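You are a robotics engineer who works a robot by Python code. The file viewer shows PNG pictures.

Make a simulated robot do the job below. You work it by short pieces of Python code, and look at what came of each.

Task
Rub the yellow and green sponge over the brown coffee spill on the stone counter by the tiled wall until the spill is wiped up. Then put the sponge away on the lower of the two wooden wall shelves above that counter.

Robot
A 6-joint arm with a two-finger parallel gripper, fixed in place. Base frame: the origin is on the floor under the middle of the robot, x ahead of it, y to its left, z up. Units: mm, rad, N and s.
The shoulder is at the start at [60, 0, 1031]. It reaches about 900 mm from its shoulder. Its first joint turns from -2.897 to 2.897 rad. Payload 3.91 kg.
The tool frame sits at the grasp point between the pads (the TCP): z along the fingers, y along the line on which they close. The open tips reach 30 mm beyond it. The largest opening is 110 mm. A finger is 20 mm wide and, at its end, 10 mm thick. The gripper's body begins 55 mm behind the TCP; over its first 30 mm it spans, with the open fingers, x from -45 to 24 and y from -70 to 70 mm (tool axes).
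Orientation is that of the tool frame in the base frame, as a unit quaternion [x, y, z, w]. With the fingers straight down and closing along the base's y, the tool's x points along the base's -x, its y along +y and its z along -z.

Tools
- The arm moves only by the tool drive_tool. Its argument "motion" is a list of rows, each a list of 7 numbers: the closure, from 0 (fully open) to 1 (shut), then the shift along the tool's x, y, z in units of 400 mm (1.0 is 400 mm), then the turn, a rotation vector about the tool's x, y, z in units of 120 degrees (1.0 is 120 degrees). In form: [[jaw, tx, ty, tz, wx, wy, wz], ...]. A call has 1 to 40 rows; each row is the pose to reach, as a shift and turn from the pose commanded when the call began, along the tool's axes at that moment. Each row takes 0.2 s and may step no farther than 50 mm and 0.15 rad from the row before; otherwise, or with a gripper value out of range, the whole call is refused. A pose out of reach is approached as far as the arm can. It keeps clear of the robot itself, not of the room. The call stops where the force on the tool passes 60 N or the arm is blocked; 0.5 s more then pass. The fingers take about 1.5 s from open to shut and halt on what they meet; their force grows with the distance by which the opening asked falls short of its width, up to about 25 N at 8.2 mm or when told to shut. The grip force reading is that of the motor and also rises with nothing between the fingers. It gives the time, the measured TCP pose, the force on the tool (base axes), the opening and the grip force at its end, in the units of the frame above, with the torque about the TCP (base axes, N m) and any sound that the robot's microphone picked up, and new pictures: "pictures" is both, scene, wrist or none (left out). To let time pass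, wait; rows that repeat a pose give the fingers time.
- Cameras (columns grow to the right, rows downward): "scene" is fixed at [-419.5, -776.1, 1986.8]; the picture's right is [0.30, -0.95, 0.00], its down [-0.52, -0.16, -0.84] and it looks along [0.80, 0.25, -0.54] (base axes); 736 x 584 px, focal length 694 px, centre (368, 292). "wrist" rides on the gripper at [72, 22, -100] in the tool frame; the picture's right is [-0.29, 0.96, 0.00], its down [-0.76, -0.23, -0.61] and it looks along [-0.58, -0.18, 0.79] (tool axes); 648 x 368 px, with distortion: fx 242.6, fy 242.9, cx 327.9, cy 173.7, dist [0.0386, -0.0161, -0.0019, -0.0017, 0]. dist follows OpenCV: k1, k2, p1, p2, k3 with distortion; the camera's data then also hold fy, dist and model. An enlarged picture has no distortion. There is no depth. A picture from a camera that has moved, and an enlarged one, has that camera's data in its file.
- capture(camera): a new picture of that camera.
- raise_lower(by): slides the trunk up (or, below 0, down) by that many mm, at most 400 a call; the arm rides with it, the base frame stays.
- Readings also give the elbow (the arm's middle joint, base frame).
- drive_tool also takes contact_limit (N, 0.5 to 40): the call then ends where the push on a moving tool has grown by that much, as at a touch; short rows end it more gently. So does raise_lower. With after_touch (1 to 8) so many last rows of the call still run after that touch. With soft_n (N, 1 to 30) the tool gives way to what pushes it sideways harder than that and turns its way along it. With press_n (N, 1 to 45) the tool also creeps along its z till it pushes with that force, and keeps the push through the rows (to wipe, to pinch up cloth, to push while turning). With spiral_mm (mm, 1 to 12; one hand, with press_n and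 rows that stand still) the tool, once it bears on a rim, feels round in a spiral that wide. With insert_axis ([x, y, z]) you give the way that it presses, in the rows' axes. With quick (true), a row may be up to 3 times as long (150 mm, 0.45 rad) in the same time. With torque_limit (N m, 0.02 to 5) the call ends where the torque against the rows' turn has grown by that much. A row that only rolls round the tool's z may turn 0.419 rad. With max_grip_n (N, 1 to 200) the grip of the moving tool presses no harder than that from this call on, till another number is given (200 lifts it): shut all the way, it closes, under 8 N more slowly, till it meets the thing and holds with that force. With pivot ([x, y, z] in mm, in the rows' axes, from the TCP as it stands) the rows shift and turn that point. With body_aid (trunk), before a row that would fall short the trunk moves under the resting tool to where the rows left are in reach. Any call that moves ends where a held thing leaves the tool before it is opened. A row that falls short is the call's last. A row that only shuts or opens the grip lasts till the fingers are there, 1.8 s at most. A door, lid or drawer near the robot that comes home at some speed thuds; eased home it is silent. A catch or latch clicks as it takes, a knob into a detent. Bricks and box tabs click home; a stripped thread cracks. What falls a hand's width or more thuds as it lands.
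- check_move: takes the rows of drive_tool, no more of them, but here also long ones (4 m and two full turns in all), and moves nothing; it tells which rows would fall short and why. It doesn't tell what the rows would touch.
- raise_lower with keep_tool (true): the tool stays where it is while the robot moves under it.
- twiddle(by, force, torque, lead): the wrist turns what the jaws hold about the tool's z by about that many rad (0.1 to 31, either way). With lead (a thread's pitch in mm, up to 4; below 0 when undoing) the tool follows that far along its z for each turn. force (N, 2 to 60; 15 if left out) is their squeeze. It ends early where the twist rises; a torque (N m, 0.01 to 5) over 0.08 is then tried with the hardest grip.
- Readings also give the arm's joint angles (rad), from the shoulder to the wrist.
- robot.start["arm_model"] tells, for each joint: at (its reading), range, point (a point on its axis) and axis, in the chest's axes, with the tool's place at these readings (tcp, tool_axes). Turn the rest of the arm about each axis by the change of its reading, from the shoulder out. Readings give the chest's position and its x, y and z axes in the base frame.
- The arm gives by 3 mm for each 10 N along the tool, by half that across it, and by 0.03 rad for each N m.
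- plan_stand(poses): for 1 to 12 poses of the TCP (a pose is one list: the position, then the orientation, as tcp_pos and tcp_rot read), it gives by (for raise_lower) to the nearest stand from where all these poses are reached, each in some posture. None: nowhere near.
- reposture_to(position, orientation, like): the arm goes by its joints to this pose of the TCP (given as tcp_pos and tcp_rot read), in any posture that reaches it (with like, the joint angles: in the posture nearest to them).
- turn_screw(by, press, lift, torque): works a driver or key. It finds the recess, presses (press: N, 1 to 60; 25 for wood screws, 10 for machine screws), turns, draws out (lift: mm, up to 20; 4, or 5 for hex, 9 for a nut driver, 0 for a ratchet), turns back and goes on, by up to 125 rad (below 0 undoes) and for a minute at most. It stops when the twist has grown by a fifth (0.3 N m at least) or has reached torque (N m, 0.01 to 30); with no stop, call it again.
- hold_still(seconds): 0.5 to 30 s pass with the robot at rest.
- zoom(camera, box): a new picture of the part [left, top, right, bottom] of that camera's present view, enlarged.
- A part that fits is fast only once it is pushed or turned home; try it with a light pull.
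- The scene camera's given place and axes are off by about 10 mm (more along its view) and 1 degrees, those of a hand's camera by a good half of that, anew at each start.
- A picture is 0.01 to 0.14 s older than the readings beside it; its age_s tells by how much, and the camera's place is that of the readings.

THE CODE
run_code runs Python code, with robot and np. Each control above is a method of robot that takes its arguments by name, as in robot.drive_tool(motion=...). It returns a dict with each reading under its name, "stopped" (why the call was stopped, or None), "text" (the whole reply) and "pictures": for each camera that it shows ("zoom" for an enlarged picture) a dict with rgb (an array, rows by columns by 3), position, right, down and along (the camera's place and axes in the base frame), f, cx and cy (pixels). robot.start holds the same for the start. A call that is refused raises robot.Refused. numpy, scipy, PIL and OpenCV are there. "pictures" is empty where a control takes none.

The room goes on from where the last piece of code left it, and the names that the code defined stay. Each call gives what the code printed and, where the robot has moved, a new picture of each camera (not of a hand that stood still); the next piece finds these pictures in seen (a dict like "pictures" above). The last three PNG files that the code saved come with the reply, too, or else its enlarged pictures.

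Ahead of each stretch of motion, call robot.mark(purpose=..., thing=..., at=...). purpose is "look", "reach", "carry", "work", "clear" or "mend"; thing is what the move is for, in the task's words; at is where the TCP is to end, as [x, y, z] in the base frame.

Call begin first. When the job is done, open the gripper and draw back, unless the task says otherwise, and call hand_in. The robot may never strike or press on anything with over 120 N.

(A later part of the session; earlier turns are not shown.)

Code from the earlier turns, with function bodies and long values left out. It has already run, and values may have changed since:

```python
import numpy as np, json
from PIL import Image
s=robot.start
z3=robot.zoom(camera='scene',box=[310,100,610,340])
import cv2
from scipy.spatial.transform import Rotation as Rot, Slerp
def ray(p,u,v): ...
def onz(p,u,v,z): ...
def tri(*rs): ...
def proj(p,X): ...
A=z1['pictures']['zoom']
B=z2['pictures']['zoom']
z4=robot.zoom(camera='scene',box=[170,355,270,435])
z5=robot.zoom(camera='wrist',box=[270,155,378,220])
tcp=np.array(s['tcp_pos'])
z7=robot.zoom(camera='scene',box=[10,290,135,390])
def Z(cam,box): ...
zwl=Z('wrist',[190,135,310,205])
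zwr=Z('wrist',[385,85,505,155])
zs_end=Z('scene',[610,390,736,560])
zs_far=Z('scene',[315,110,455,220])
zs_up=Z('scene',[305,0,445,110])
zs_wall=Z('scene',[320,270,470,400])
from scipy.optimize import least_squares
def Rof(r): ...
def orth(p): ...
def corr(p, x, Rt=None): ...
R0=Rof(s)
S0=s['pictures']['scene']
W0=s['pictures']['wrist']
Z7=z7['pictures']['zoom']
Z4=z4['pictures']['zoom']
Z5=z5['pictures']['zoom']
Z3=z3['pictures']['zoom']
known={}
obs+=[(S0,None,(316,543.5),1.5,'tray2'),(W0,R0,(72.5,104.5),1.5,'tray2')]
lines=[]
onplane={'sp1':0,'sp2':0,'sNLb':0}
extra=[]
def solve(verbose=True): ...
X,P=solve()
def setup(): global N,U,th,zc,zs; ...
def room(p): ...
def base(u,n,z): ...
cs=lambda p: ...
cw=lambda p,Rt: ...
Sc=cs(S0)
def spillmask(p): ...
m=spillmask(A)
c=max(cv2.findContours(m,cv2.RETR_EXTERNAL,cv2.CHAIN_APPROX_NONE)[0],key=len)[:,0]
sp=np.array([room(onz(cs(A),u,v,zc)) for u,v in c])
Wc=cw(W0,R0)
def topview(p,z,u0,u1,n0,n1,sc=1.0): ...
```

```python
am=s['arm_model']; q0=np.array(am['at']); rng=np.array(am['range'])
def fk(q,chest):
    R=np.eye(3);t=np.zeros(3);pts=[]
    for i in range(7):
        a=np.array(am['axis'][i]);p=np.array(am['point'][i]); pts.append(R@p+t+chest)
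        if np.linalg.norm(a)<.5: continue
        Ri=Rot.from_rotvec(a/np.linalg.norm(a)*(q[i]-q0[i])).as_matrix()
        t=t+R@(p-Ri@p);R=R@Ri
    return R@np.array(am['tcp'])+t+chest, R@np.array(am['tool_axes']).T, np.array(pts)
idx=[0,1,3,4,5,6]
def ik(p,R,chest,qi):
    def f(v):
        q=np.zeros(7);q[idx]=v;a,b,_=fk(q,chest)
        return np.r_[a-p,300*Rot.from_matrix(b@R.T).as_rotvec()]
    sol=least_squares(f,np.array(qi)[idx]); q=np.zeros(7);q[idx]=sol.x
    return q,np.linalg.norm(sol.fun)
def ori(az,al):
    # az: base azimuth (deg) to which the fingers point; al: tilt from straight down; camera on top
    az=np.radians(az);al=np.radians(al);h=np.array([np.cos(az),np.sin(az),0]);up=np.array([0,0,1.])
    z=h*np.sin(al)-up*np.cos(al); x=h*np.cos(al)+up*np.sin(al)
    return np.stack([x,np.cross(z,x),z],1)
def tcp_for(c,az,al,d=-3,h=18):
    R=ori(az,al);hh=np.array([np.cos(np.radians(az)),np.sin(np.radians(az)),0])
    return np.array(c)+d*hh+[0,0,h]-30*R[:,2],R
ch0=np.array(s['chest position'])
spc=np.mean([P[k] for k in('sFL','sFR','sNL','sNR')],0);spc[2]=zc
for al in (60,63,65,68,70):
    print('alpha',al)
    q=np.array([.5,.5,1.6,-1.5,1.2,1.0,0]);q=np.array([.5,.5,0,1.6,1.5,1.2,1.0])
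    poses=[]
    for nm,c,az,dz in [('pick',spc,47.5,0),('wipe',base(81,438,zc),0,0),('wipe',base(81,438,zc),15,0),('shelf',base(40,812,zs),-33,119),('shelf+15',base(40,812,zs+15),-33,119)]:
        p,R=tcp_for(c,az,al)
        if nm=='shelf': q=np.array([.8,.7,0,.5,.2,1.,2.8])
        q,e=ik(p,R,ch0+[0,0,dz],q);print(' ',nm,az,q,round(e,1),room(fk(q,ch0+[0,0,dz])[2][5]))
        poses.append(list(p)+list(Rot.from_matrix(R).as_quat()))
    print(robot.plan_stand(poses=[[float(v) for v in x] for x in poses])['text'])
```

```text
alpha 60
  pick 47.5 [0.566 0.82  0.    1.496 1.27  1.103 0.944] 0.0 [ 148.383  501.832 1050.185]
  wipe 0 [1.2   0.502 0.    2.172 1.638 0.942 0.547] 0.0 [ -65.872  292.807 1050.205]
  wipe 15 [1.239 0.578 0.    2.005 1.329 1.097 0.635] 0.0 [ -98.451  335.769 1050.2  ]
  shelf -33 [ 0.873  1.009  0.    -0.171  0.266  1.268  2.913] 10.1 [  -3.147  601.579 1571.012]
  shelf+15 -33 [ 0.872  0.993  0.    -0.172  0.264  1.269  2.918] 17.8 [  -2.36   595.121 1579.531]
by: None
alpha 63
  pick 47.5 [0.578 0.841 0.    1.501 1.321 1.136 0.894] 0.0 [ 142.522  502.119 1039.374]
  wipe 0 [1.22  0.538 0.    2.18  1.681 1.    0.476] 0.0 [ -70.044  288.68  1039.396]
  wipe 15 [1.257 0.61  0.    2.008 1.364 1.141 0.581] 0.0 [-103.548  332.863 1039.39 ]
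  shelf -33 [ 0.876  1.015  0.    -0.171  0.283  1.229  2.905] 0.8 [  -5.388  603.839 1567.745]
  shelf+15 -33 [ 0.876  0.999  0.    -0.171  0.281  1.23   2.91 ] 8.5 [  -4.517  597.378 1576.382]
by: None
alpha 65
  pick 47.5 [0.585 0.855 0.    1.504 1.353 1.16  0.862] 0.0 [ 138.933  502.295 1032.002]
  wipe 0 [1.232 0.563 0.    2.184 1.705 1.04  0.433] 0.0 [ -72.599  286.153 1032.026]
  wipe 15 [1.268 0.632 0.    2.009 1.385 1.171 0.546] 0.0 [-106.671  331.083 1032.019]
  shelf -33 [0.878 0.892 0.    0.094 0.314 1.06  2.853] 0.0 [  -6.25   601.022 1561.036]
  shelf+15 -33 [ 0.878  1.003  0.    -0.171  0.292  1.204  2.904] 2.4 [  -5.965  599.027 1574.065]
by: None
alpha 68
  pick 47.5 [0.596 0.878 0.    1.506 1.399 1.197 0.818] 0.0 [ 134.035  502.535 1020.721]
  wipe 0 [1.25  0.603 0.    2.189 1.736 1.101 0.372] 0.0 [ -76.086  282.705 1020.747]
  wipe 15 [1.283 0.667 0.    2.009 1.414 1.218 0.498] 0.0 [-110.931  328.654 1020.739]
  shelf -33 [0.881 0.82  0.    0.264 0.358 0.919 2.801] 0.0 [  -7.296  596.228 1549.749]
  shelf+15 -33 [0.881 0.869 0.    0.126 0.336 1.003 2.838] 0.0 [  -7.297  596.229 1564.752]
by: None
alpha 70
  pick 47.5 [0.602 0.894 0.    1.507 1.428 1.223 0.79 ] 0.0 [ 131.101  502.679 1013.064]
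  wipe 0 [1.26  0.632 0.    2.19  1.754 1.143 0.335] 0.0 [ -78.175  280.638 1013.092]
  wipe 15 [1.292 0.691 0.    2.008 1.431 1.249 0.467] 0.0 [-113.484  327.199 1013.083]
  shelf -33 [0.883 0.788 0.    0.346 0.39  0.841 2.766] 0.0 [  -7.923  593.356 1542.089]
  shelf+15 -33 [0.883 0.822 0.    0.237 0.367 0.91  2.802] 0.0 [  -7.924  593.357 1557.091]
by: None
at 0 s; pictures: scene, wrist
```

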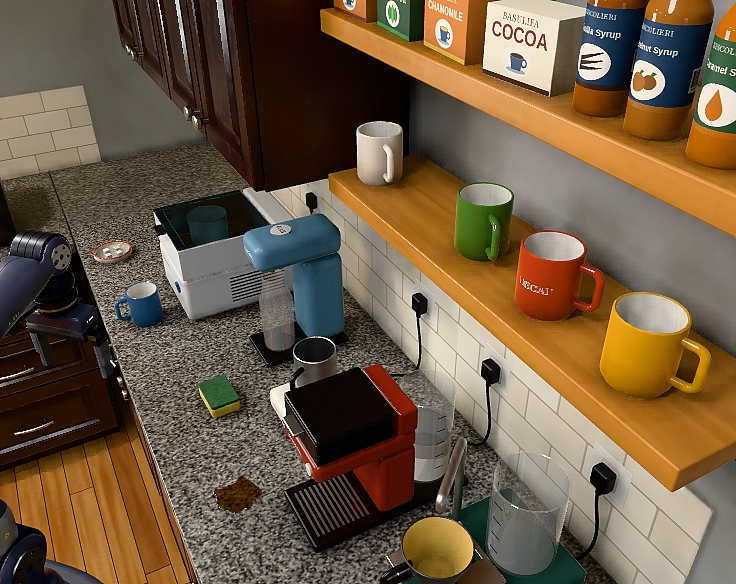

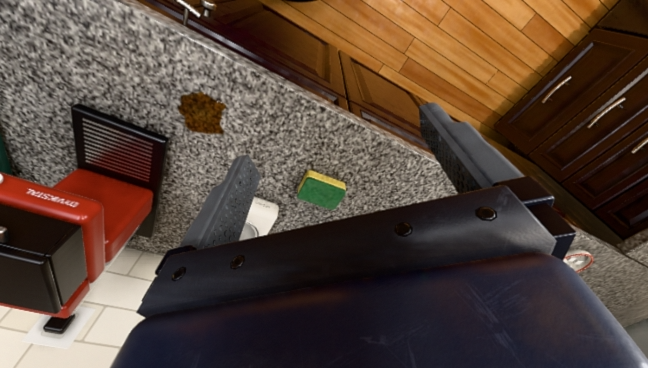

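```python
def ps(*prs):
    return robot.plan_stand(poses=[[float(v) for v in list(p)+list(Rot.from_matrix(R).as_quat())] for p,R in prs])['text']
for al in (60,65,68,70,72,75,80,90):
    print('alpha',al,[ (nm,ps(tcp_for(c,az,al))) for nm,c,az in [('pick',spc,47.5),('wipe0',base(81,438,zc),0),('wipe15',base(81,438,zc),15),('sh812',base(40,812,zs),-33),('sh812+15',base(40,812,zs+15),-33),('sh800',base(40,800,zs),-33),('sh785',base(40,785,zs),-33)]])
```

```text
alpha 60 [('pick', 'by: 0.0'), ('wipe0', 'by: 0.0'), ('wipe15', 'by: 0.0'), ('sh812', 'by: None'), ('sh812+15', 'by: None'), ('sh800', 'by: None'), ('sh785', 'by: None')]
alpha 65 [('pick', 'by: 0.0'), ('wipe0', 'by: 0.0'), ('wipe15', 'by: 0.0'), ('sh812', 'by: None'), ('sh812+15', 'by: None'), ('sh800', 'by: None'), ('sh785', 'by: None')]
alpha 68 [('pick', 'by: 0.0'), ('wipe0', 'by: 0.0'), ('wipe15', 'by: 0.0'), ('sh812', 'by: None'), ('sh812+15', 'by: None'), ('sh800', 'by: None'), ('sh785', 'by: None')]
alpha 70 [('pick', 'by: 0.0'), ('wipe0', 'by: 0.0'), ('wipe15', 'by: 0.0'), ('sh812', 'by: None'), ('sh812+15', 'by: None'), ('sh800', 'by: None'), ('sh785', 'by: None')]
alpha 72 [('pick', 'by: 0.0'), ('wipe0', 'by: 0.0'), ('wipe15', 'by: 0.0'), ('sh812', 'by: None'), ('sh812+15', 'by: None'), ('sh800', 'by: None'), ('sh785', 'by: 100.0')]
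alpha 75 [('pick', 'by: 0.0'), ('wipe0', 'by: 0.0'), ('wipe15', 'by: 0.0'), ('sh812', 'by: None'), ('sh812+15', 'by: None'), ('sh800', 'by: None'), ('sh785', 'by: 100.0')]
alpha 80 [('pick', 'by: 0.0'), ('wipe0', 'by: 0.0'), ('wipe15', 'by: 0.0'), ('sh812', 'by: 100.0'), ('sh812+15', 'by: None'), ('sh800', 'by: 100.0'), ('sh785', 'by: 100.0')]
alpha 90 [('pick', 'by: 0.0'), ('wipe0', 'by: 0.0'), ('wipe15', 'by: 0.0'), ('sh812', 'by: 100.0'), ('sh812+15', 'by: 100.0'), ('sh800', 'by: 100.0'), ('sh785', 'by: 100.0')]
at 0 s; pictures: scene, wrist
```

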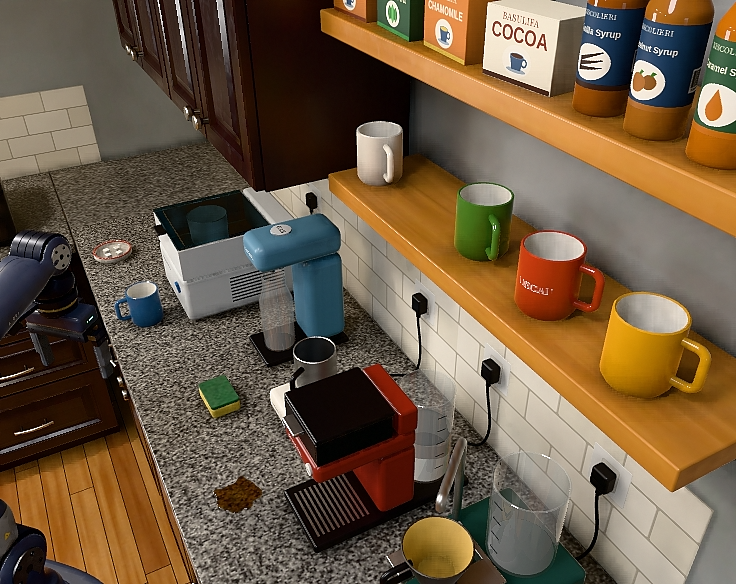

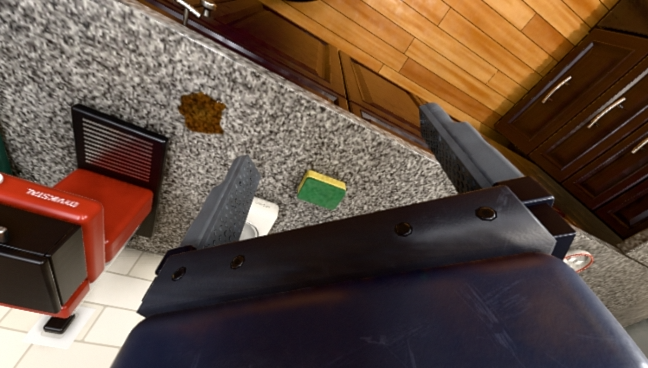

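```python
cmd_p=np.array(s['tcp_pos'],float);cmd_R=R0.copy()
def row(p,R,jaw,p0=None,Rr=None):
    p0=cmd_p if p0 is None else p0;Rr=cmd_R if Rr is None else Rr
    return [float(jaw)]+[float(v) for v in Rr.T@(p-p0)/400]+[float(v) for v in Rot.from_matrix(Rr.T@R).as_rotvec()/np.radians(120)]]
for al in (65,68,70,75):
  for n in (800,812,830):
    way=[tcp_for(spc+[0,0,150],47.5,al),tcp_for(base(81,438,zc),5,al),tcp_for(base(81,560,zs-200),-15,al),tcp_for(base(40,680,zs-119+25),-33,al),tcp_for(base(40,n,zs-119+10),-33,al)]
    mid=(np.array([450,-50,1180.]),Slerp([0,1],Rot.from_matrix([R0,way[0][1]]))(0.5).as_matrix())
    r=robot.check_move(motion=[row(p,R,0) for p,R in [mid]+way])
    w=way[-1][0]-205*way[-1][1][:,2]
    print(al,n,round(np.linalg.norm(w-[60,0,1031])),r['text'])
```

```text
Traceback (most recent call last):
  File "code10", line 5
    return [float(jaw)]+[float(v) for v in Rr.T@(p-p0)/400]+[float(v) for v in Rot.from_matrix(Rr.T@R).as_rotvec()/np.radians(120)]]
                                                                                                                                   ^
SyntaxError: unmatched ']'
at 0 s; pictures: none, as the robot has not moved
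```

```python
cmd_p=np.array(s['tcp_pos'],float);cmd_R=R0.copy()
def row(p,R,jaw,p0=None,Rr=None):
    p0=cmd_p if p0 is None else p0;Rr=cmd_R if Rr is None else Rr
    return [float(jaw)]+[float(v) for v in Rr.T@(p-p0)/400]+[float(v) for v in Rot.from_matrix(Rr.T@R).as_rotvec()/np.radians(120)]
for al in (65,68,70,75):
  for n in (800,812,830):
    way=[tcp_for(spc+[0,0,150],47.5,al),tcp_for(base(81,438,zc),5,al),tcp_for(base(81,560,zs-200),-15,al),tcp_for(base(40,680,zs-119+25),-33,al),tcp_for(base(40,n,zs-119+10),-33,al)]
    mid=(np.array([450,-50,1180.]),Slerp([0,1],Rot.from_matrix([R0,way[0][1]]))(0.5).as_matrix())
    try: r=robot.check_move(motion=[row(p,R,0) for p,R in [mid]+way])
    except robot.Refused as e: r={'text':'REF '+str(e)}
    w=way[-1][0]-205*way[-1][1][:,2]
    print(al,n,round(np.linalg.norm(w-[60,0,1031])),r['text'])
```

```text
65 800 692 would fall short: row 4, 5, 6 (row 4: joint 6 at its end (1 is at the shoulder); short by 37.0 mm and 0.646 rad; another posture of the arm reaches the last pose; with body_aid the robot looks for a place from which the rows are in reach)
65 812 701 would fall short: row 4, 5, 6 (row 4: joint 6 at its end (1 is at the shoulder); short by 37.0 mm and 0.646 rad; the last pose is in reach with the trunk moved by 100.0 mm; with body_aid the robot looks for a place from which the rows are in reach)
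65 830 716 would fall short: row 4, 5, 6 (row 4: joint 6 at its end (1 is at the shoulder); short by 37.0 mm and 0.646 rad; the last pose is in reach with the trunk moved by 50.0 mm; with body_aid the robot looks for a place from which the rows are in reach)
68 800 681 would fall short: row 4, 5, 6 (row 4: joint 6 at its end (1 is at the shoulder); short by 39.0 mm and 0.663 rad; another posture of the arm reaches the last pose; with body_aid the robot looks for a place from which the rows are in reach)
68 812 691 would fall short: row 4, 5, 6 (row 4: joint 6 at its end (1 is at the shoulder); short by 39.0 mm and 0.663 rad; another posture of the arm reaches the last pose; with body_aid the robot looks for a place from which the rows are in reach)
68 830 705 would fall short: row 4, 5, 6 (row 4: joint 6 at its end (1 is at the shoulder); short by 39.0 mm and 0.663 rad; the last pose is in reach with the trunk moved by 50.0 mm; with body_aid the robot looks for a place from which the rows are in reach)
70 800 674 would fall short: row 4, 5, 6 (row 4: joint 6 at its end (1 is at the shoulder); short by 39.0 mm and 0.663 rad; another posture of the arm reaches the last pose; with body_aid the robot looks for a place from which the rows are in reach)
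70 812 684 would fall short: row 4, 5, 6 (row 4: joint 6 at its end (1 is at the shoulder); short by 39.0 mm and 0.663 rad; another posture of the arm reaches the last pose; with body_aid the robot looks for a place from which the rows are in reach)
70 830 699 would fall short: row 4, 5, 6 (row 4: joint 6 at its end (1 is at the shoulder); short by 39.0 mm and 0.663 rad; another posture of the arm reaches the last pose; with body_aid the robot looks for a place from which the rows are in reach)
75 800 658 would fall short: row 4, 5, 6 (row 4: joint 6 at its end (1 is at the shoulder); short by 39.0 mm and 0.681 rad; another posture of the arm reaches the last pose; with body_aid the robot looks for a place from which the rows are in reach)
75 812 668 would fall short: row 4, 5, 6 (row 4: joint 6 at its end (1 is at the shoulder); short by 39.0 mm and 0.681 rad; another posture of the arm reaches the last pose; with body_aid the robot looks for a place from which the rows are in reach)
75 830 683 would fall short: row 4, 5, 6 (row 4: joint 6 at its end (1 is at the shoulder); short by 39.0 mm and 0.681 rad; another posture of the arm reaches the last pose; with body_aid the robot looks for a place from which the rows are in reach)
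at 0 s; pictures: scene, wrist
```

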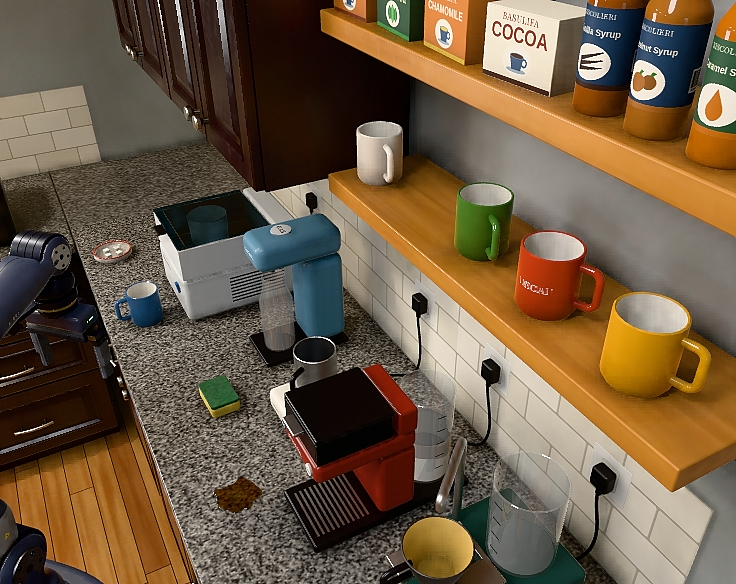

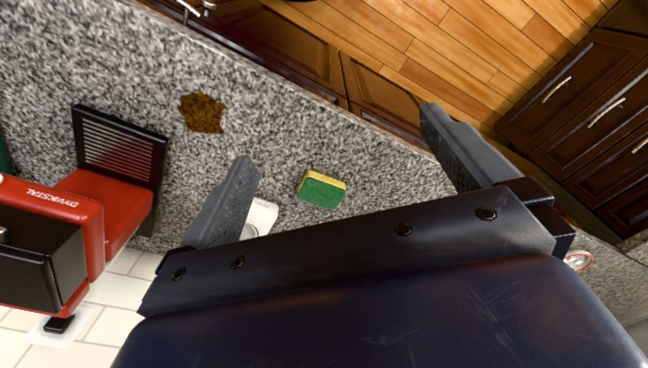

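```python
def follow(path,qi,chest,nsub=10,show=True):
    q=np.array(qi,float);out=[]
    for k in range(1,len(path)):
        sl=Slerp([0,1],Rot.from_matrix([path[k-1][1],path[k][1]]))
        for t in np.linspace(0,1,nsub+1)[1:]:
            q,e=ik(path[k-1][0]*(1-t)+path[k][0]*t,sl(t).as_matrix(),chest,q)
        out.append(q)
        if show:
            pts=fk(q,chest)[2]; print(k,q,round(e,1),'tcp',room(path[k][0]).round(),'wr',room(pts[5]).round(),'el',room(pts[3]).round())
    return np.array(out)
def rows_of(path,jaws,p0=None,Rr=None):
    out=[];prev=np.zeros(3)
    if np.isscalar(jaws): jaws=[jaws]*len(path)
    for (p,R),j in zip(path,jaws):
        r=row(p,R,j,p0,Rr);v=np.array(r[4:]);nv=np.linalg.norm(v)
        if nv>1e-6:
            alt=v-3*v/nv
            if np.linalg.norm(alt-prev)<np.linalg.norm(v-prev): v=alt
        prev=v;out.append(r[:4]+[float(a) for a in v])
    return out
al=68;n=812
way=[tcp_for(spc+[0,0,150],47.5,al),tcp_for(base(81,438,zc),5,al),tcp_for(base(81,560,zs-200),-15,al),tcp_for(base(40,680,zs-119+25),-33,al),tcp_for(base(40,n,zs-119+10),-33,al)]
mid=(np.array([450,-50,1180.]),Slerp([0,1],Rot.from_matrix([R0,way[0][1]]))(0.5).as_matrix())
follow([(cmd_p,R0),mid]+way,q0,ch0)
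print(robot.check_move(motion=rows_of([mid]+way,0))['text'])
```

```text
1 [0.449 0.315 0.    1.31  0.662 1.747 0.628] 0.0 tcp [ 285.  352. 1180.] wr [ 183.  436. 1337.] el [  71.  121. 1385.]
2 [0.596 0.604 0.    1.426 1.278 1.279 1.183] 0.0 tcp [ 324.  493. 1094.] wr [ 134.  503. 1171.] el [  78.  220. 1347.]
3 [1.268 0.623 0.    2.131 1.617 1.135 0.419] 0.0 tcp [ 57. 418. 944.] wr [ -89.  297. 1021.] el [ -44.  209. 1343.]
4 [1.011 0.086 0.    1.531 1.073 0.802 1.898] 0.0 tcp [  65.  533. 1273.] wr [ -31.  369. 1350.] el [  42.   43. 1395.]
5 [0.909 0.349 0.    0.914 0.452 0.765 2.675] 0.0 tcp [  33.  650. 1379.] wr [  -7.  464. 1456.] el [  31.  137. 1382.]
6 [0.881 0.849 0.    0.178 0.344 0.972 2.825] 0.0 tcp [  33.  782. 1364.] wr [  -7.  596. 1441.] el [  20.  294. 1293.]
every row is in reach
at 0 s; pictures: scene, wrist
```

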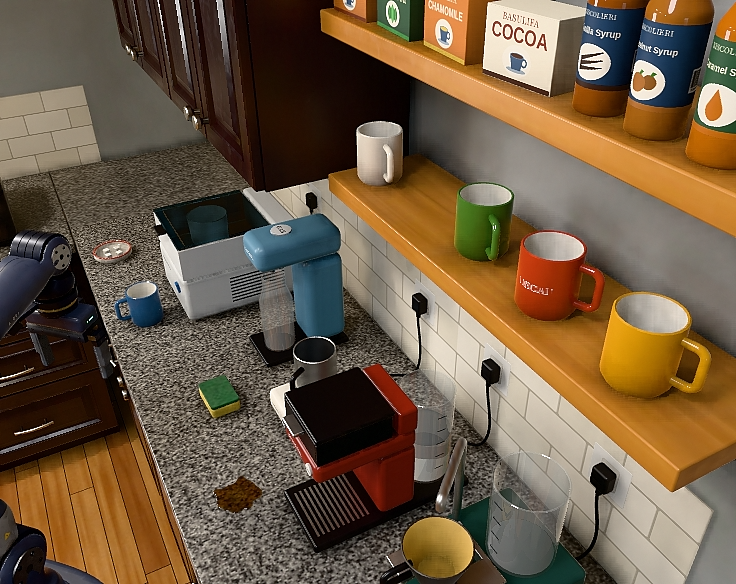

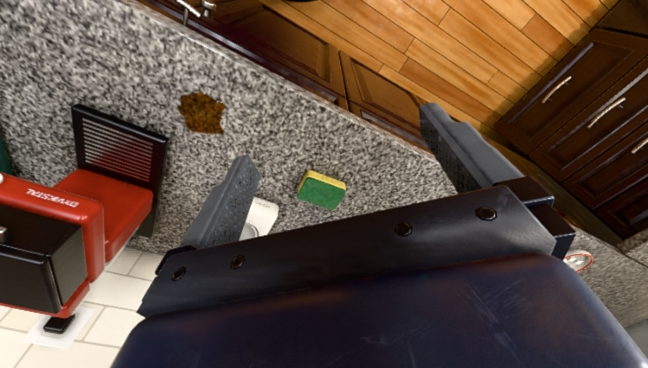

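```python
AL=67;DD=-2;HH=19
def ease(n,a=0.25):
    t=(np.arange(n)+.5)/n; v=np.minimum(1,np.minimum(t,1-t)/a); v=np.sin(v*np.pi/2); return np.cumsum(v)/v.sum()
def bez(pts,t):
    pts=[np.array(p,float) for p in pts]
    while len(pts)>1: pts=[a*(1-t)+b*t for a,b in zip(pts,pts[1:])]
    return pts[0]
def boxd(p,lo,hi):
    p=room(p);return np.linalg.norm(np.maximum(0,np.maximum(np.array(lo)-p,p-np.array(hi))))
boxes={'espresso':([-110,505,900],[40,860,1185]),'pitcher':([190,600,900],[340,760,1060]),'soda':([400,600,900],[560,860,1260]),'cab':([270,590,1380],[1500,950,2300]),'shelf':([-560,748,1408],[272,950,1445]),'upper':([-560,748,1700],[272,950,1740])}
def clearance(path,qi,chest):
    qs=follow(path,qi,chest,nsub=2,show=False);res={}
    for q,(p,R) in zip(qs,path[1:]):
        pts=fk(q,chest)[2]
        sph=[('wrist',pts[5],58),('cam',p+R@[72,22,-100],35),('b+',p+R@[-10,50,-80],45),('b-',p+R@[-10,-50,-80],45),('neck',p+R@[0,0,-140],45)]+[('fore',pts[5]*(1-t)+pts[3]*t,55) for t in np.linspace(.1,1,10)]
        for b,(lo,hi) in boxes.items():
            for nm,c,r in sph:
                d=boxd(c,lo,hi)-r
                if b not in res or d<res[b][0]: res[b]=(round(d),nm)
    steps=[(np.linalg.norm(a[0]-b[0]),Rot.from_matrix(a[1].T@b[1]).magnitude()) for a,b in zip(path,path[1:])]
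    print(res,'max step',np.max(steps,0),'max dq',np.abs(np.diff(qs,axis=0)).max(0),'q end',qs[-1])
    return qs
pg,Rg=tcp_for(spc,47.5,AL,DD,HH)
pre=pg+[0,0,70]
sl=Slerp([0,1],Rot.from_matrix([cmd_R,Rg]))
path=[(bez([cmd_p,base(330,400,1200),pre+[0,0,90],pre],t),sl(min(t,1)).as_matrix()) for t in ease(22)]
qs=clearance([(cmd_p,cmd_R)]+path,q0,ch0)
jaws=list(np.clip(np.linspace(-0.1,0.15,22),0,1))
print(robot.check_move(motion=rows_of(path,jaws))['text'])
```

```text
{'espresso': (39, 'wrist'), 'pitcher': (2, 'b+'), 'soda': (77, 'b+'), 'cab': (64, 'wrist'), 'shelf': (201, 'wrist'), 'upper': (392, 'wrist')} max step [26.977  0.136] max dq [0.053 0.081 0.    0.058 0.075 0.063 0.079] q end [0.59  0.728 0.    1.488 1.325 1.217 1.   ]
every row is in reach
at 0 s; pictures: scene, wrist
```

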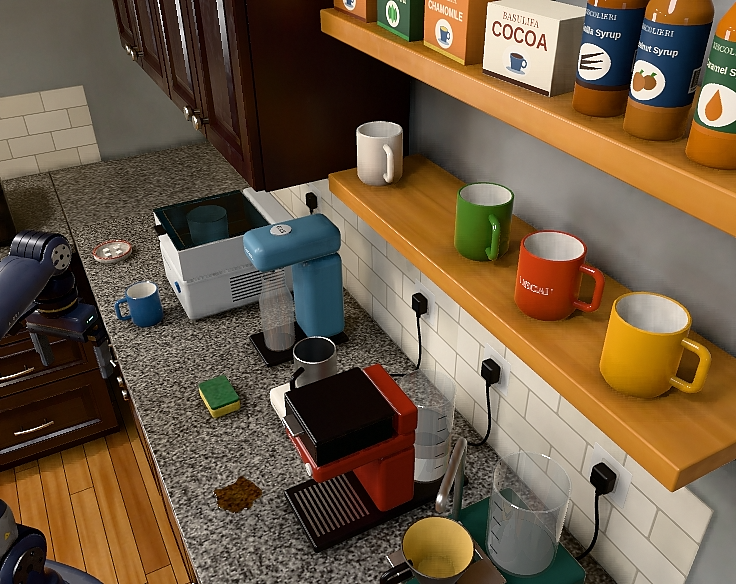

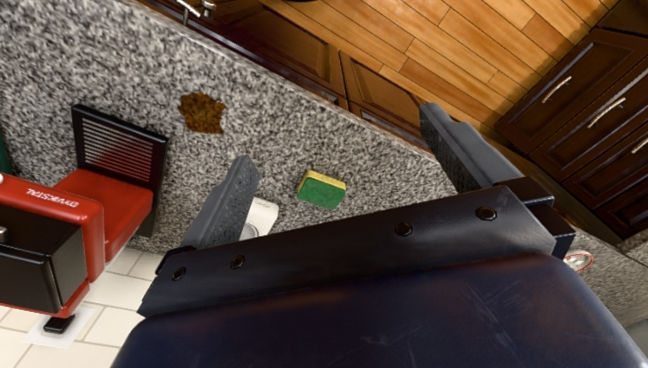

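```python
zz=Z('wrist',[200,180,320,250]); za=Z('scene',[255,325,365,425])
for z in (915,940,960,980):
    print(z,room(onz(cw(B,R0),341,316,z)),room(onz(cs(A),458,148,z)),'rim',room(onz(cs(A),587,30,z+100)),'handle',room(onz(cs(A),517,110,z+90)))
```

```text
wrist [200, 180, 320, 250] 1294.0 682.0 -33.6 (372, 648, 3)
scene [255, 325, 365, 425] 4049.9 706.7 -192.7 (584, 736, 3)
915 [290.864 598.078 915.   ] [330.955 604.18  915.   ] rim [ 299.672  707.736 1015.   ] handle [ 250.478  628.252 1005.   ]
940 [285.139 572.427 940.   ] [303.639 596.025 940.   ] rim [ 270.349  696.077 1040.   ] handle [ 222.707  618.736 1030.   ]
960 [280.56  551.907 960.   ] [281.786 589.501 960.   ] rim [ 246.891  686.749 1060.   ] handle [ 200.491  611.123 1050.   ]
980 [275.981 531.387 980.   ] [259.933 582.977 980.   ] rim [ 223.432  677.422 1080.   ] handle [ 178.274  603.511 1070.   ]
at 0 s; pictures: 095_zoom.png, 096_zoom.png
```

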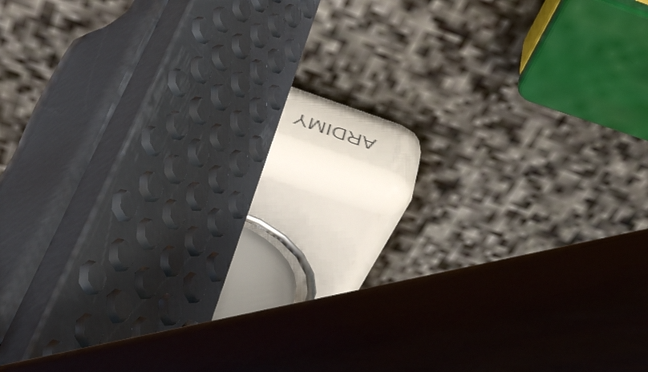

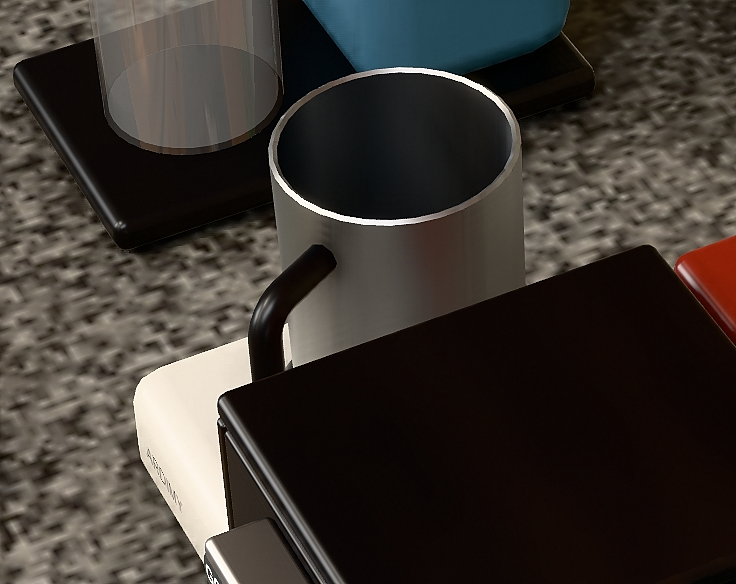

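```python
def go(path,jaws,**kw):
    global cmd_p,cmd_R,last
    r=robot.drive_tool(motion=rows_of(path,jaws),**kw); last=r
    if r['stopped'] is None and 'press_n' not in kw: cmd_p,cmd_R=np.array(path[-1][0]),path[-1][1]
    else: cmd_p,cmd_R=np.array(r['tcp_pos'],float),Rof(r)
    print(r['text']); print('stopped',r['stopped'],'room',room(r['tcp_pos']),'err',np.array(r['tcp_pos'])-path[-1][0],Rot.from_matrix(Rof(r)@path[-1][1].T).as_rotvec())
    return r
robot.mark(purpose='reach',thing='yellow and green sponge',at=[float(v) for v in pg])
r1=go(path,jaws,pictures='both')
```

```text
time: 5.3
tcp_pos: [578.5, -121.3, 1014.0]
tcp_rot: [0.762, 0.338, 0.505, -0.224]
contact_force: [0.1, 0.0, 0.1]
wrist_torque: [-0.02, -0.03, -0.04]
finger_gap: 92.9
gripper_force: 0.0
joint angles: [0.588, 0.731, 0.0, 1.489, 1.326, 1.22, 0.993]
elbow: [241.7, -120.2, 1321.6]
joints allow a turn about the tool's z of: [1.92, -4.014]
trunk travel left (down, up): [-471.0, 119.0]
chest position: [0.7, -0.3, 1030.3]
chest axes: [[1.0, 0.0, -0.0007], [0.0, 1.0, 0.0001], [0.0007, -0.0001, 1.0]]
stopped None room [ 326.155  492.949 1014.   ] err [ 0.665  0.846 -1.442] [ 0.001 -0.001  0.006]
at 5 s; pictures: scene, wrist
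```

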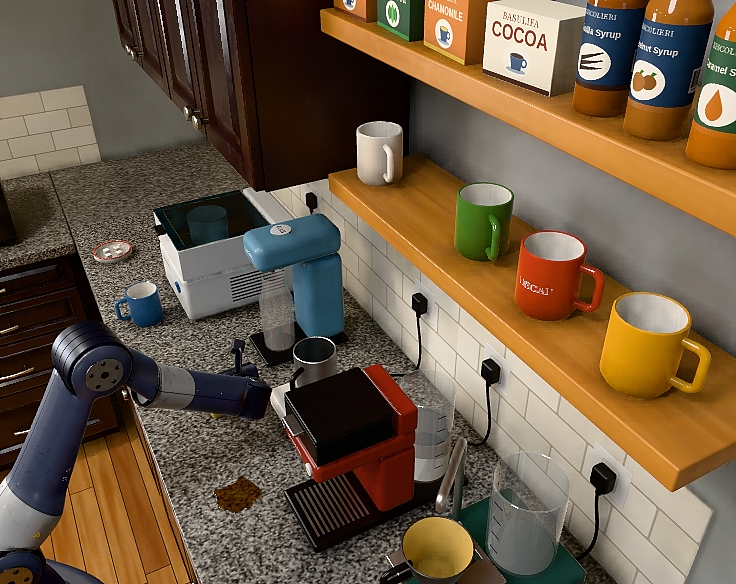

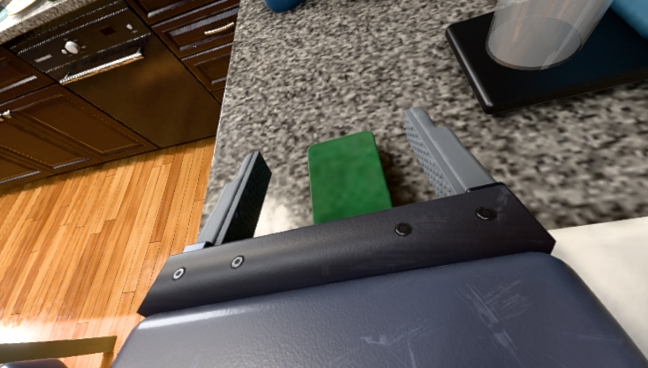

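```python
R1=Rof(r1);W1=r1['pictures']['wrist']
w1a=Z('wrist',[240,100,460,230]); w1b=Z('wrist',[420,0,648,130])
print(proj(cw(w1a,R1),[P[k] for k in('sFL','sFR','sNL','sNR')]))
print(proj(cw(w1b,R1),[onz(cs(za),125,250,zc),onz(cs(za),13,85,zc)]))
```

```text
wrist [240, 100, 460, 230] 697.3 260.9 210.3 (372, 648, 3)
wrist [420, 0, 648, 130] 685.9 -256.3 488.5 (372, 648, 3)
[[210.101 124.226]
 [407.144  74.802]
 [233.654 406.153]
 [479.414 359.115]]
[[211.96  323.812]
 [ 88.525  99.434]]
at 5 s; pictures: 099_zoom.png, 100_zoom.png
```

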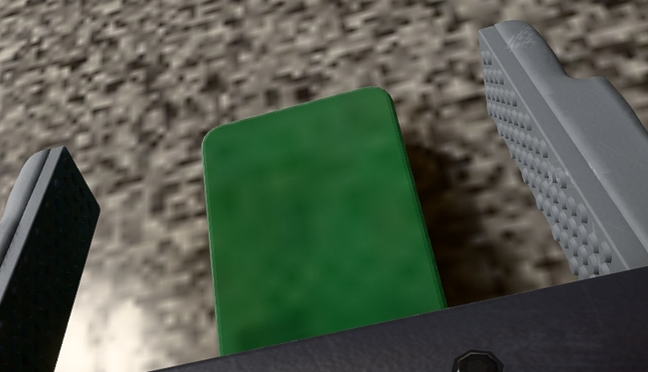

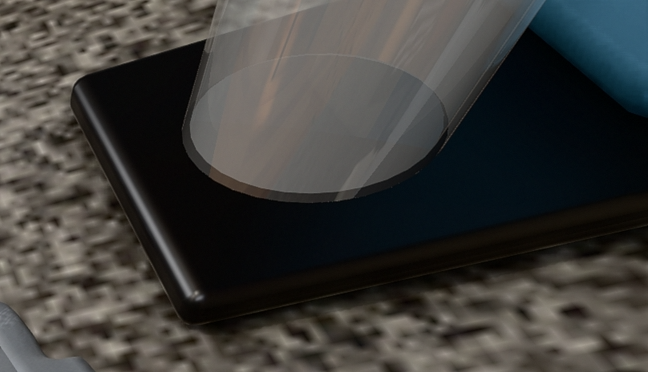

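```python
t1=np.array(r1['tcp_pos']);g=r1['finger_gap']/2
known['g-+']=t1+R1@[10,-g,30];known['g--']=t1+R1@[-10,-g,30];known['g++']=t1+R1@[10,g,30]
obs+=[(w1a,R1,(64,145),4,'g-+'),(w1a,R1,(101,210),4,'g--'),(w1a,R1,(478,29),4,'g++')]
obs+=[(w1a,R1,(201,132),2,'sFL'),(w1a,R1,(384,82),2,'sFR')]
obs+=[(w1b,R1,(191,326),3,'soda1'),(za,None,(122,251),4,'soda1'),(w1b,R1,(72,80),3,'soda2'),(za,None,(12,65),4,'soda2')]
onplane['soda1']=0
for uv in [(241,3),(223,100),(203,215)]: lines.append((W1,R1,uv,2,'edge'))
extra.append(lambda x,P:[(P['sFL'][2]-P['sFR'][2]),(P['sFL'][2]-P['sNL'][2]),(P['sFR'][2]-P['sNR'][2])])
X,P=solve();setup()
zt=np.mean([P[k][2] for k in('sFL','sFR','sNL','sNR')])
e=[onz(cw(w1a,R1),*uv,zt) for uv in [(202,150),(220,353),(388,100),(440,306),(220,126),(370,86)]]
print(room(e)); print([np.degrees(np.arctan2(*(e[i]-e[i+1])[[1,0]])) for i in (0,2,4)])
print(room([P[k] for k in('sFL','sFR','sNL','sNR')]))
```

```text
cost 26.92998128033473 117
scene [ 7.248  3.107 -5.135] [ 0.793  1.441 -0.477]
wrist [ 7.36  -0.88  -6.239] [ 0.02  -0.337  0.166]
th 44.71282409204295 zc,nw,ne,zs,dep,thk,zu [ 914.117  937.26   316.555 1442.021  198.715   32.959 1700.908] [2.357 3.587 1.917 1.869 1.699 1.039 2.448]
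sFL [602.509 -43.566 947.143] [1.239 1.522 2.125]
sFR [648.459 -85.083 947.045] [1.674 1.323 2.232]
sNL [ 539.28  -111.599  947.167] [2.011 1.49  2.259]
sNLb [ 540.676 -111.029  914.384] [2.154 1.589 2.48 ]
sNR [ 586.655 -154.59   946.912] [2.285 1.549 2.366]
soda1 [ 731.93  -154.165  914.047] [2.692 1.15  2.503]
soda2 [845.406 -50.765 905.57 ] [22.271 11.099 17.314]
sp1 [ 411.508 -239.659  914.277] [1.965 1.925 2.483]
sp2 [ 363.541 -203.211  914.196] [1.734 1.848 2.468]
tray [ 388.941 -338.934  923.216] [2.23  2.317 3.606]
tray2 [ 287.271 -441.699  934.356] [2.502 3.22  3.967]
[ 0.7  0.1  0.7 -0.4 -0.5 -0.4 -1.1  0.9 -1.   1.3 -0.6  1.3 -0.7  1.
  0.3  0.9 -1.6 -0.2 -0.3  0.1  0.  -0.   0.5  0.  -0.1  0.1 -0.3 -0.3
 -0.2  0.4  0.  -0.1  0.4 -0.5  0.6 -0.3  0.2 -0.6  0.6 -0.5  0.2 -0.7
 -0.8  1.5 -0.   1.5 -0.7  1.  -0.1  1.3  0.7 -2.   0.8 -1.4  1.  -1.7
 -0.1 -0.3  0.5  0.   0.1  0.1 -0.2 -0.2  0.3  0.4 -0.4 -0.6 -0.7  0.3
  0.3  0.8 -0.2 -0.6  1.2 -0.8 -0.2 -0.  -0.1  0.1 -0.1  0.1 -0.1  0.3
 -0.1 -0.1  0.4 -0.6  0.5 -1.2 -0.1  0.6  0.4 -0.5 -0.5 -0.   0.2  1.4
  0.2  0.1  0.3 -0.1  0.1 -0.   0.1  0.9  0.4 -0.6  1.3  2.3 -0.8  1.5
 -0.2 -1.2  0.1 -0.8  0.4]
[[390.048 455.099 947.067]
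 [321.109 458.848 947.067]
 [393.81  516.549 947.067]
 [324.851 519.724 947.067]
 [398.044 461.583 947.067]
 [400.701 511.871 947.067]]
[np.float64(47.824945336865255), np.float64(47.34921201843884), np.float64(137.7375604416578)]
[[397.517 454.857 947.143]
 [400.962 516.689 947.045]
 [304.719 458.72  947.167]
 [308.14  522.601 946.912]]
at 5 s; pictures: none, as the robot has not moved
```

```python
spc=np.mean([P[k] for k in('sFL','sFR','sNL','sNR')],0);spc[2]=zc
DD=0;HH=21
pg,Rg=tcp_for(spc,47.5,AL,DD,HH)
robot.mark(purpose='reach',thing='yellow and green sponge',at=[float(v) for v in pg])
path=[(cmd_p*(1-t)+pg*t,Rg) for t in ease(8)]
r2=go(path,0.15,contact_limit=6,pictures='both')
```

```text
time: 8.6
tcp_pos: [575.6, -119.9, 946.0]
tcp_rot: [0.764, 0.335, 0.505, -0.222]
contact_force: [0.1, 0.0, -0.7]
wrist_torque: [0.03, 0.0, 0.0]
finger_gap: 92.9
gripper_force: 0.0
joint angles: [0.588, 0.857, 0.0, 1.527, 1.395, 1.18, 0.826]
elbow: [270.8, -141.4, 1292.1]
joints allow a turn about the tool's z of: [2.094, -3.84]
trunk travel left (down, up): [-471.0, 119.0]
chest position: [0.8, -0.4, 1030.3]
chest axes: [[1.0, 0.0, -0.0008], [0.0, 1.0, 0.0002], [0.0008, -0.0002, 1.0]]
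stopped None room [324.689 490.172 946.   ] err [ 0.031 -0.831 -0.839] [-0.     0.001 -0.002]
at 9 s; pictures: scene, wrist
```

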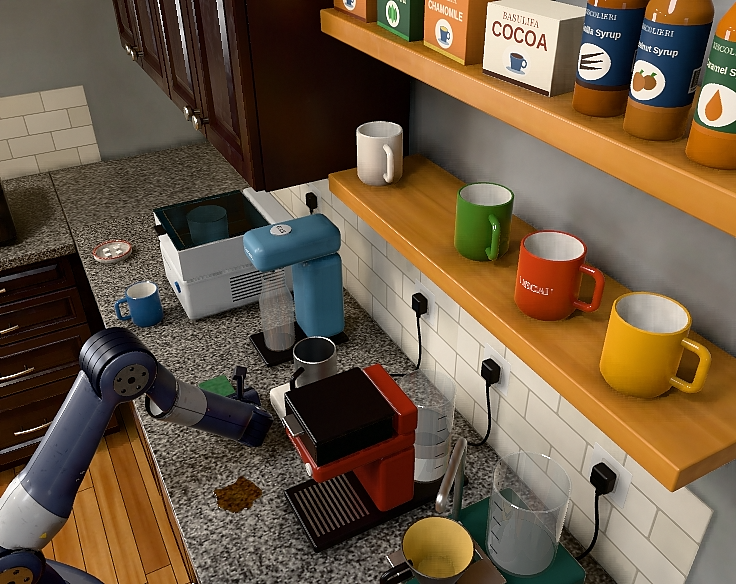

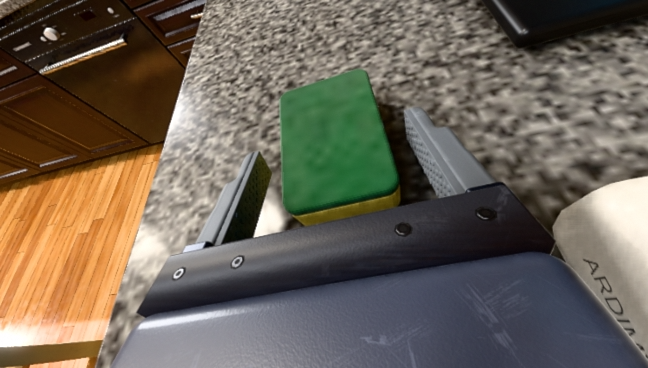

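```python
R2=Rof(r2)
w2a=Z('wrist',[200,50,490,235])
print(proj(cw(w2a,R2),[P[k] for k in('sFL','sFR','sNL','sNR')]))
JG=0.54
r3=go([(pg,Rg)],JG,pictures='both')
w3a=Z('wrist',[200,50,490,235])
```

```text
wrist [200, 50, 490, 235] 492.5 289.3 247.9 (372, 648, 3)
[[187.724  86.472]
 [359.141  30.784]
 [190.729 334.975]
 [439.527 278.66 ]]
time: 9.9
tcp_pos: [574.2, -118.0, 946.3]
tcp_rot: [0.763, 0.334, 0.506, -0.223]
contact_force: [-0.2, -0.7, 2.3]
mean force: [-0.02, 0.15, 0.92]
wrist_torque: [0.03, -0.03, 0.02]
finger_gap: 52.0
gripper_force: 5.3
joint angles: [0.588, 0.857, 0.0, 1.529, 1.395, 1.18, 0.826]
elbow: [273.8, -138.9, 1290.4]
joints allow a turn about the tool's z of: [2.094, -3.84]
trunk travel left (down, up): [-471.0, 119.0]
chest position: [0.7, -0.4, 1030.4]
chest axes: [[1.0, 0.0, -0.0007], [0.0, 1.0, 0.0002], [0.0007, -0.0002, 1.0]]
stopped None room [325.031 487.836 946.3  ] err [-1.369  1.069 -0.539] [ 0.004 -0.    -0.002]
wrist [200, 50, 490, 235] 492.5 289.3 247.9 (372, 648, 3)
at 10 s; pictures: scene, wrist, 103_zoom.png, 105_zoom.png
```

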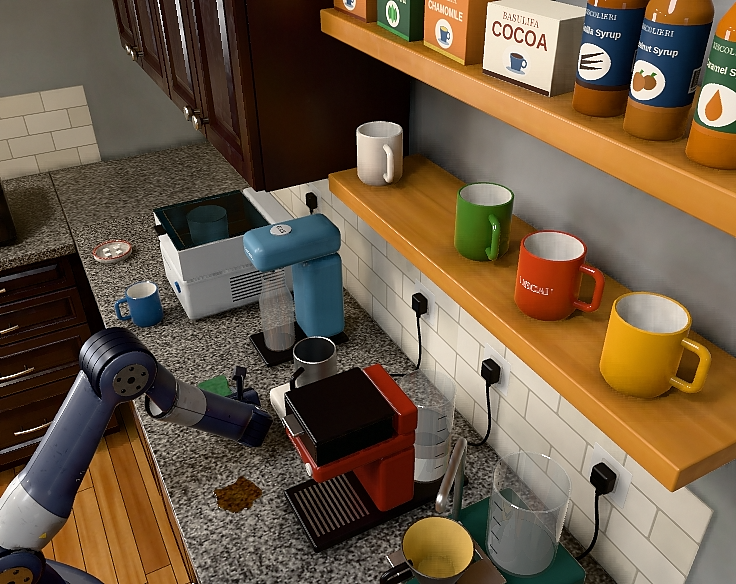

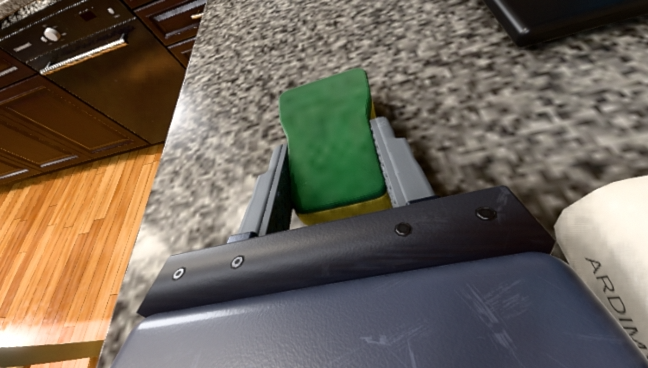

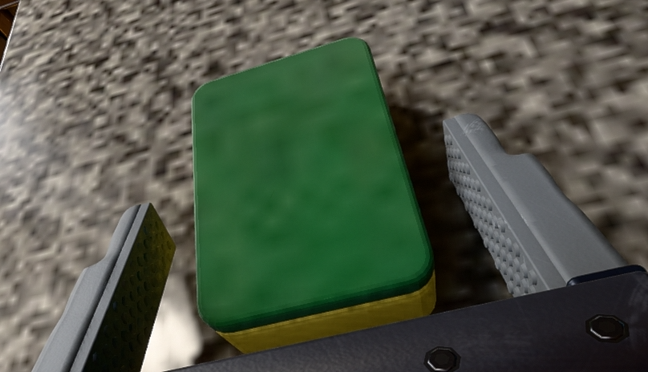

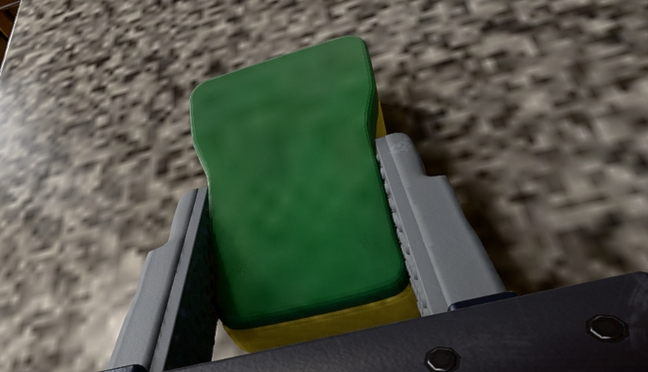

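```python
JG=0.70
r3=go([(pg,Rg)],JG,pictures='wrist')
w3a=Z('wrist',[200,50,490,235])
```

```text
time: 10.7
tcp_pos: [575.3, -118.4, 947.6]
tcp_rot: [0.763, 0.333, 0.507, -0.223]
contact_force: [-0.2, -0.4, 4.3]
mean force: [-0.29, 0.02, 3.23]
wrist_torque: [0.04, -0.03, -0.01]
finger_gap: 35.7
gripper_force: 10.7
joint angles: [0.588, 0.855, 0.0, 1.527, 1.396, 1.182, 0.826]
elbow: [270.8, -139.3, 1291.5]
joints allow a turn about the tool's z of: [2.094, -3.84]
trunk travel left (down, up): [-471.0, 119.0]
chest position: [0.6, -0.4, 1030.4]
chest axes: [[1.0, 0.0, -0.0005], [0.0, 1.0, 0.0002], [0.0005, -0.0002, 1.0]]
stopped None room [325.532 488.895 947.6  ] err [-0.269  0.669  0.761] [ 0.005 -0.001 -0.004]
wrist [200, 50, 490, 235] 492.5 289.3 247.9 (372, 648, 3)
at 11 s; pictures: scene, wrist, 108_zoom.png
```

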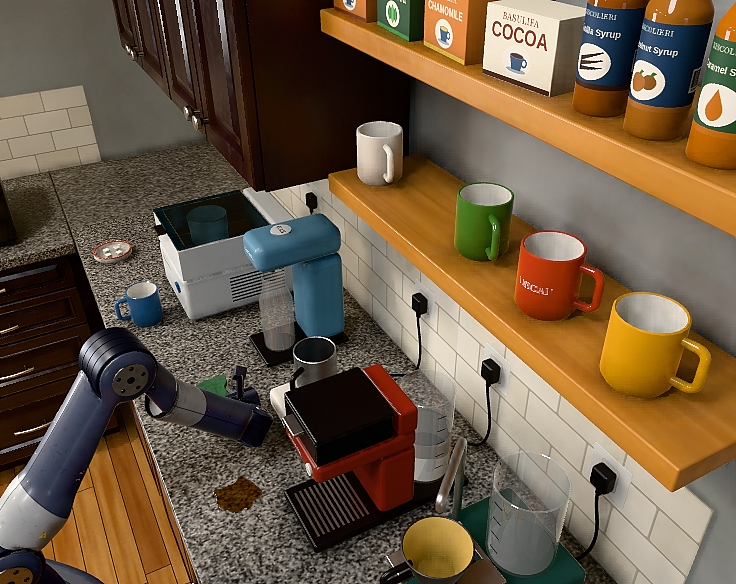

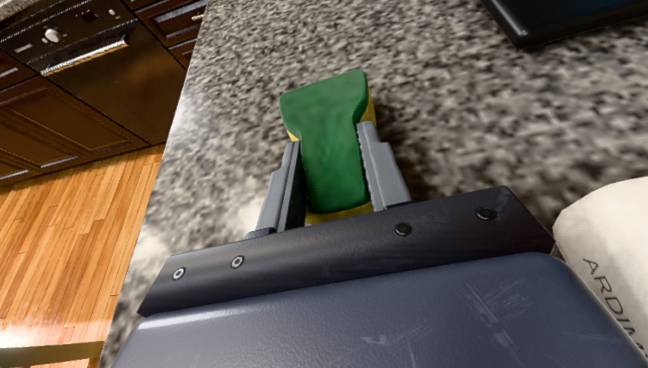

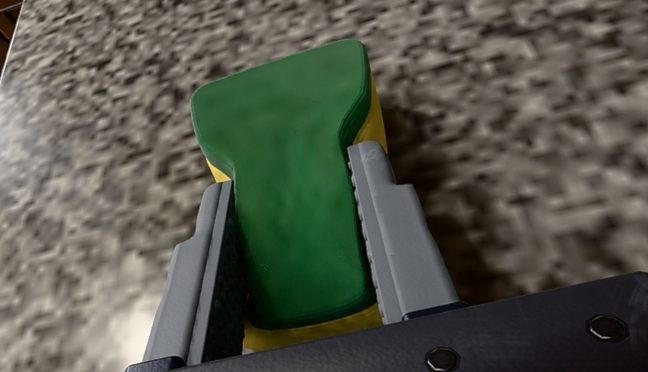

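```python
sp=np.array([onz(cs(A),u,v,zc) for u,v in c]) if c.ndim==2 else None
m=spillmask(A); m[:380]=0;m[:,:270]=0;m[:,460:]=0
cont=max(cv2.findContours(m,cv2.RETR_EXTERNAL,cv2.CHAIN_APPROX_NONE)[0],key=len)[:,0]
sp=np.array([onz(cs(A),u,v,zc) for u,v in cont])
AZW=5.;av=np.array([np.cos(np.radians(AZW)),np.sin(np.radians(AZW)),0]);bv=np.array([-av[1],av[0],0])
sa,sb=sp@av,sp@bv
sc_=av*(sa.min()+sa.max())/2+bv*(sb.min()+sb.max())/2+[0,0,zc]
print('spill centre',room(sc_),'half',np.ptp(sa)/2,np.ptp(sb)/2)
boxes['pitcher']=([170,595,900],[340,760,1070])
def sponge_pose(cn,az,al=None): return tcp_for(cn,az,AL if al is None else al,DD,HH)
w0=sc_+35*av+28*bv
ts=ease(13)
path=[sponge_pose(bez([spc,spc+[0,0,70]-10*N,w0+[0,0,65],w0+[0,0,12]],t),47.5+(AZW-47.5)*(3*t*t-2*t**3)) for t in ts]
qs=clearance([(cmd_p,cmd_R)]+path,r3['joint angles'],ch0)
ck=robot.check_move(motion=rows_of(path,JG))['text'];print(ck)
dmin=min(boxd(fk(q,ch0)[2][5],*boxes['espresso'])-58 for q in qs)
if ck.startswith('every') and dmin>20:
    robot.mark(purpose='carry',thing='yellow and green sponge, to the brown coffee spill',at=[float(v) for v in sponge_pose(w0,AZW)[0]])
    r4=go(path,JG,pictures='both')
    w4a=Z('wrist',[200,50,490,235]); s4=Z('scene',[130,390,330,550])
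```

```text
spill centre [ 86.117 436.169 914.117] half 43.59434447246909 46.84668689266846
{'espresso': (17, 'wrist'), 'pitcher': (8, 'b+'), 'soda': (116, 'b+'), 'cab': (273, 'cam'), 'shelf': (373, 'cam'), 'upper': (558, 'fore')} max step [31.557  0.104] max dq [0.072 0.066 0.    0.096 0.047 0.028 0.061] q end [1.086 0.536 0.    2.189 1.766 1.045 0.446]
every row is in reach
at 11 s; pictures: scene, wrist
```

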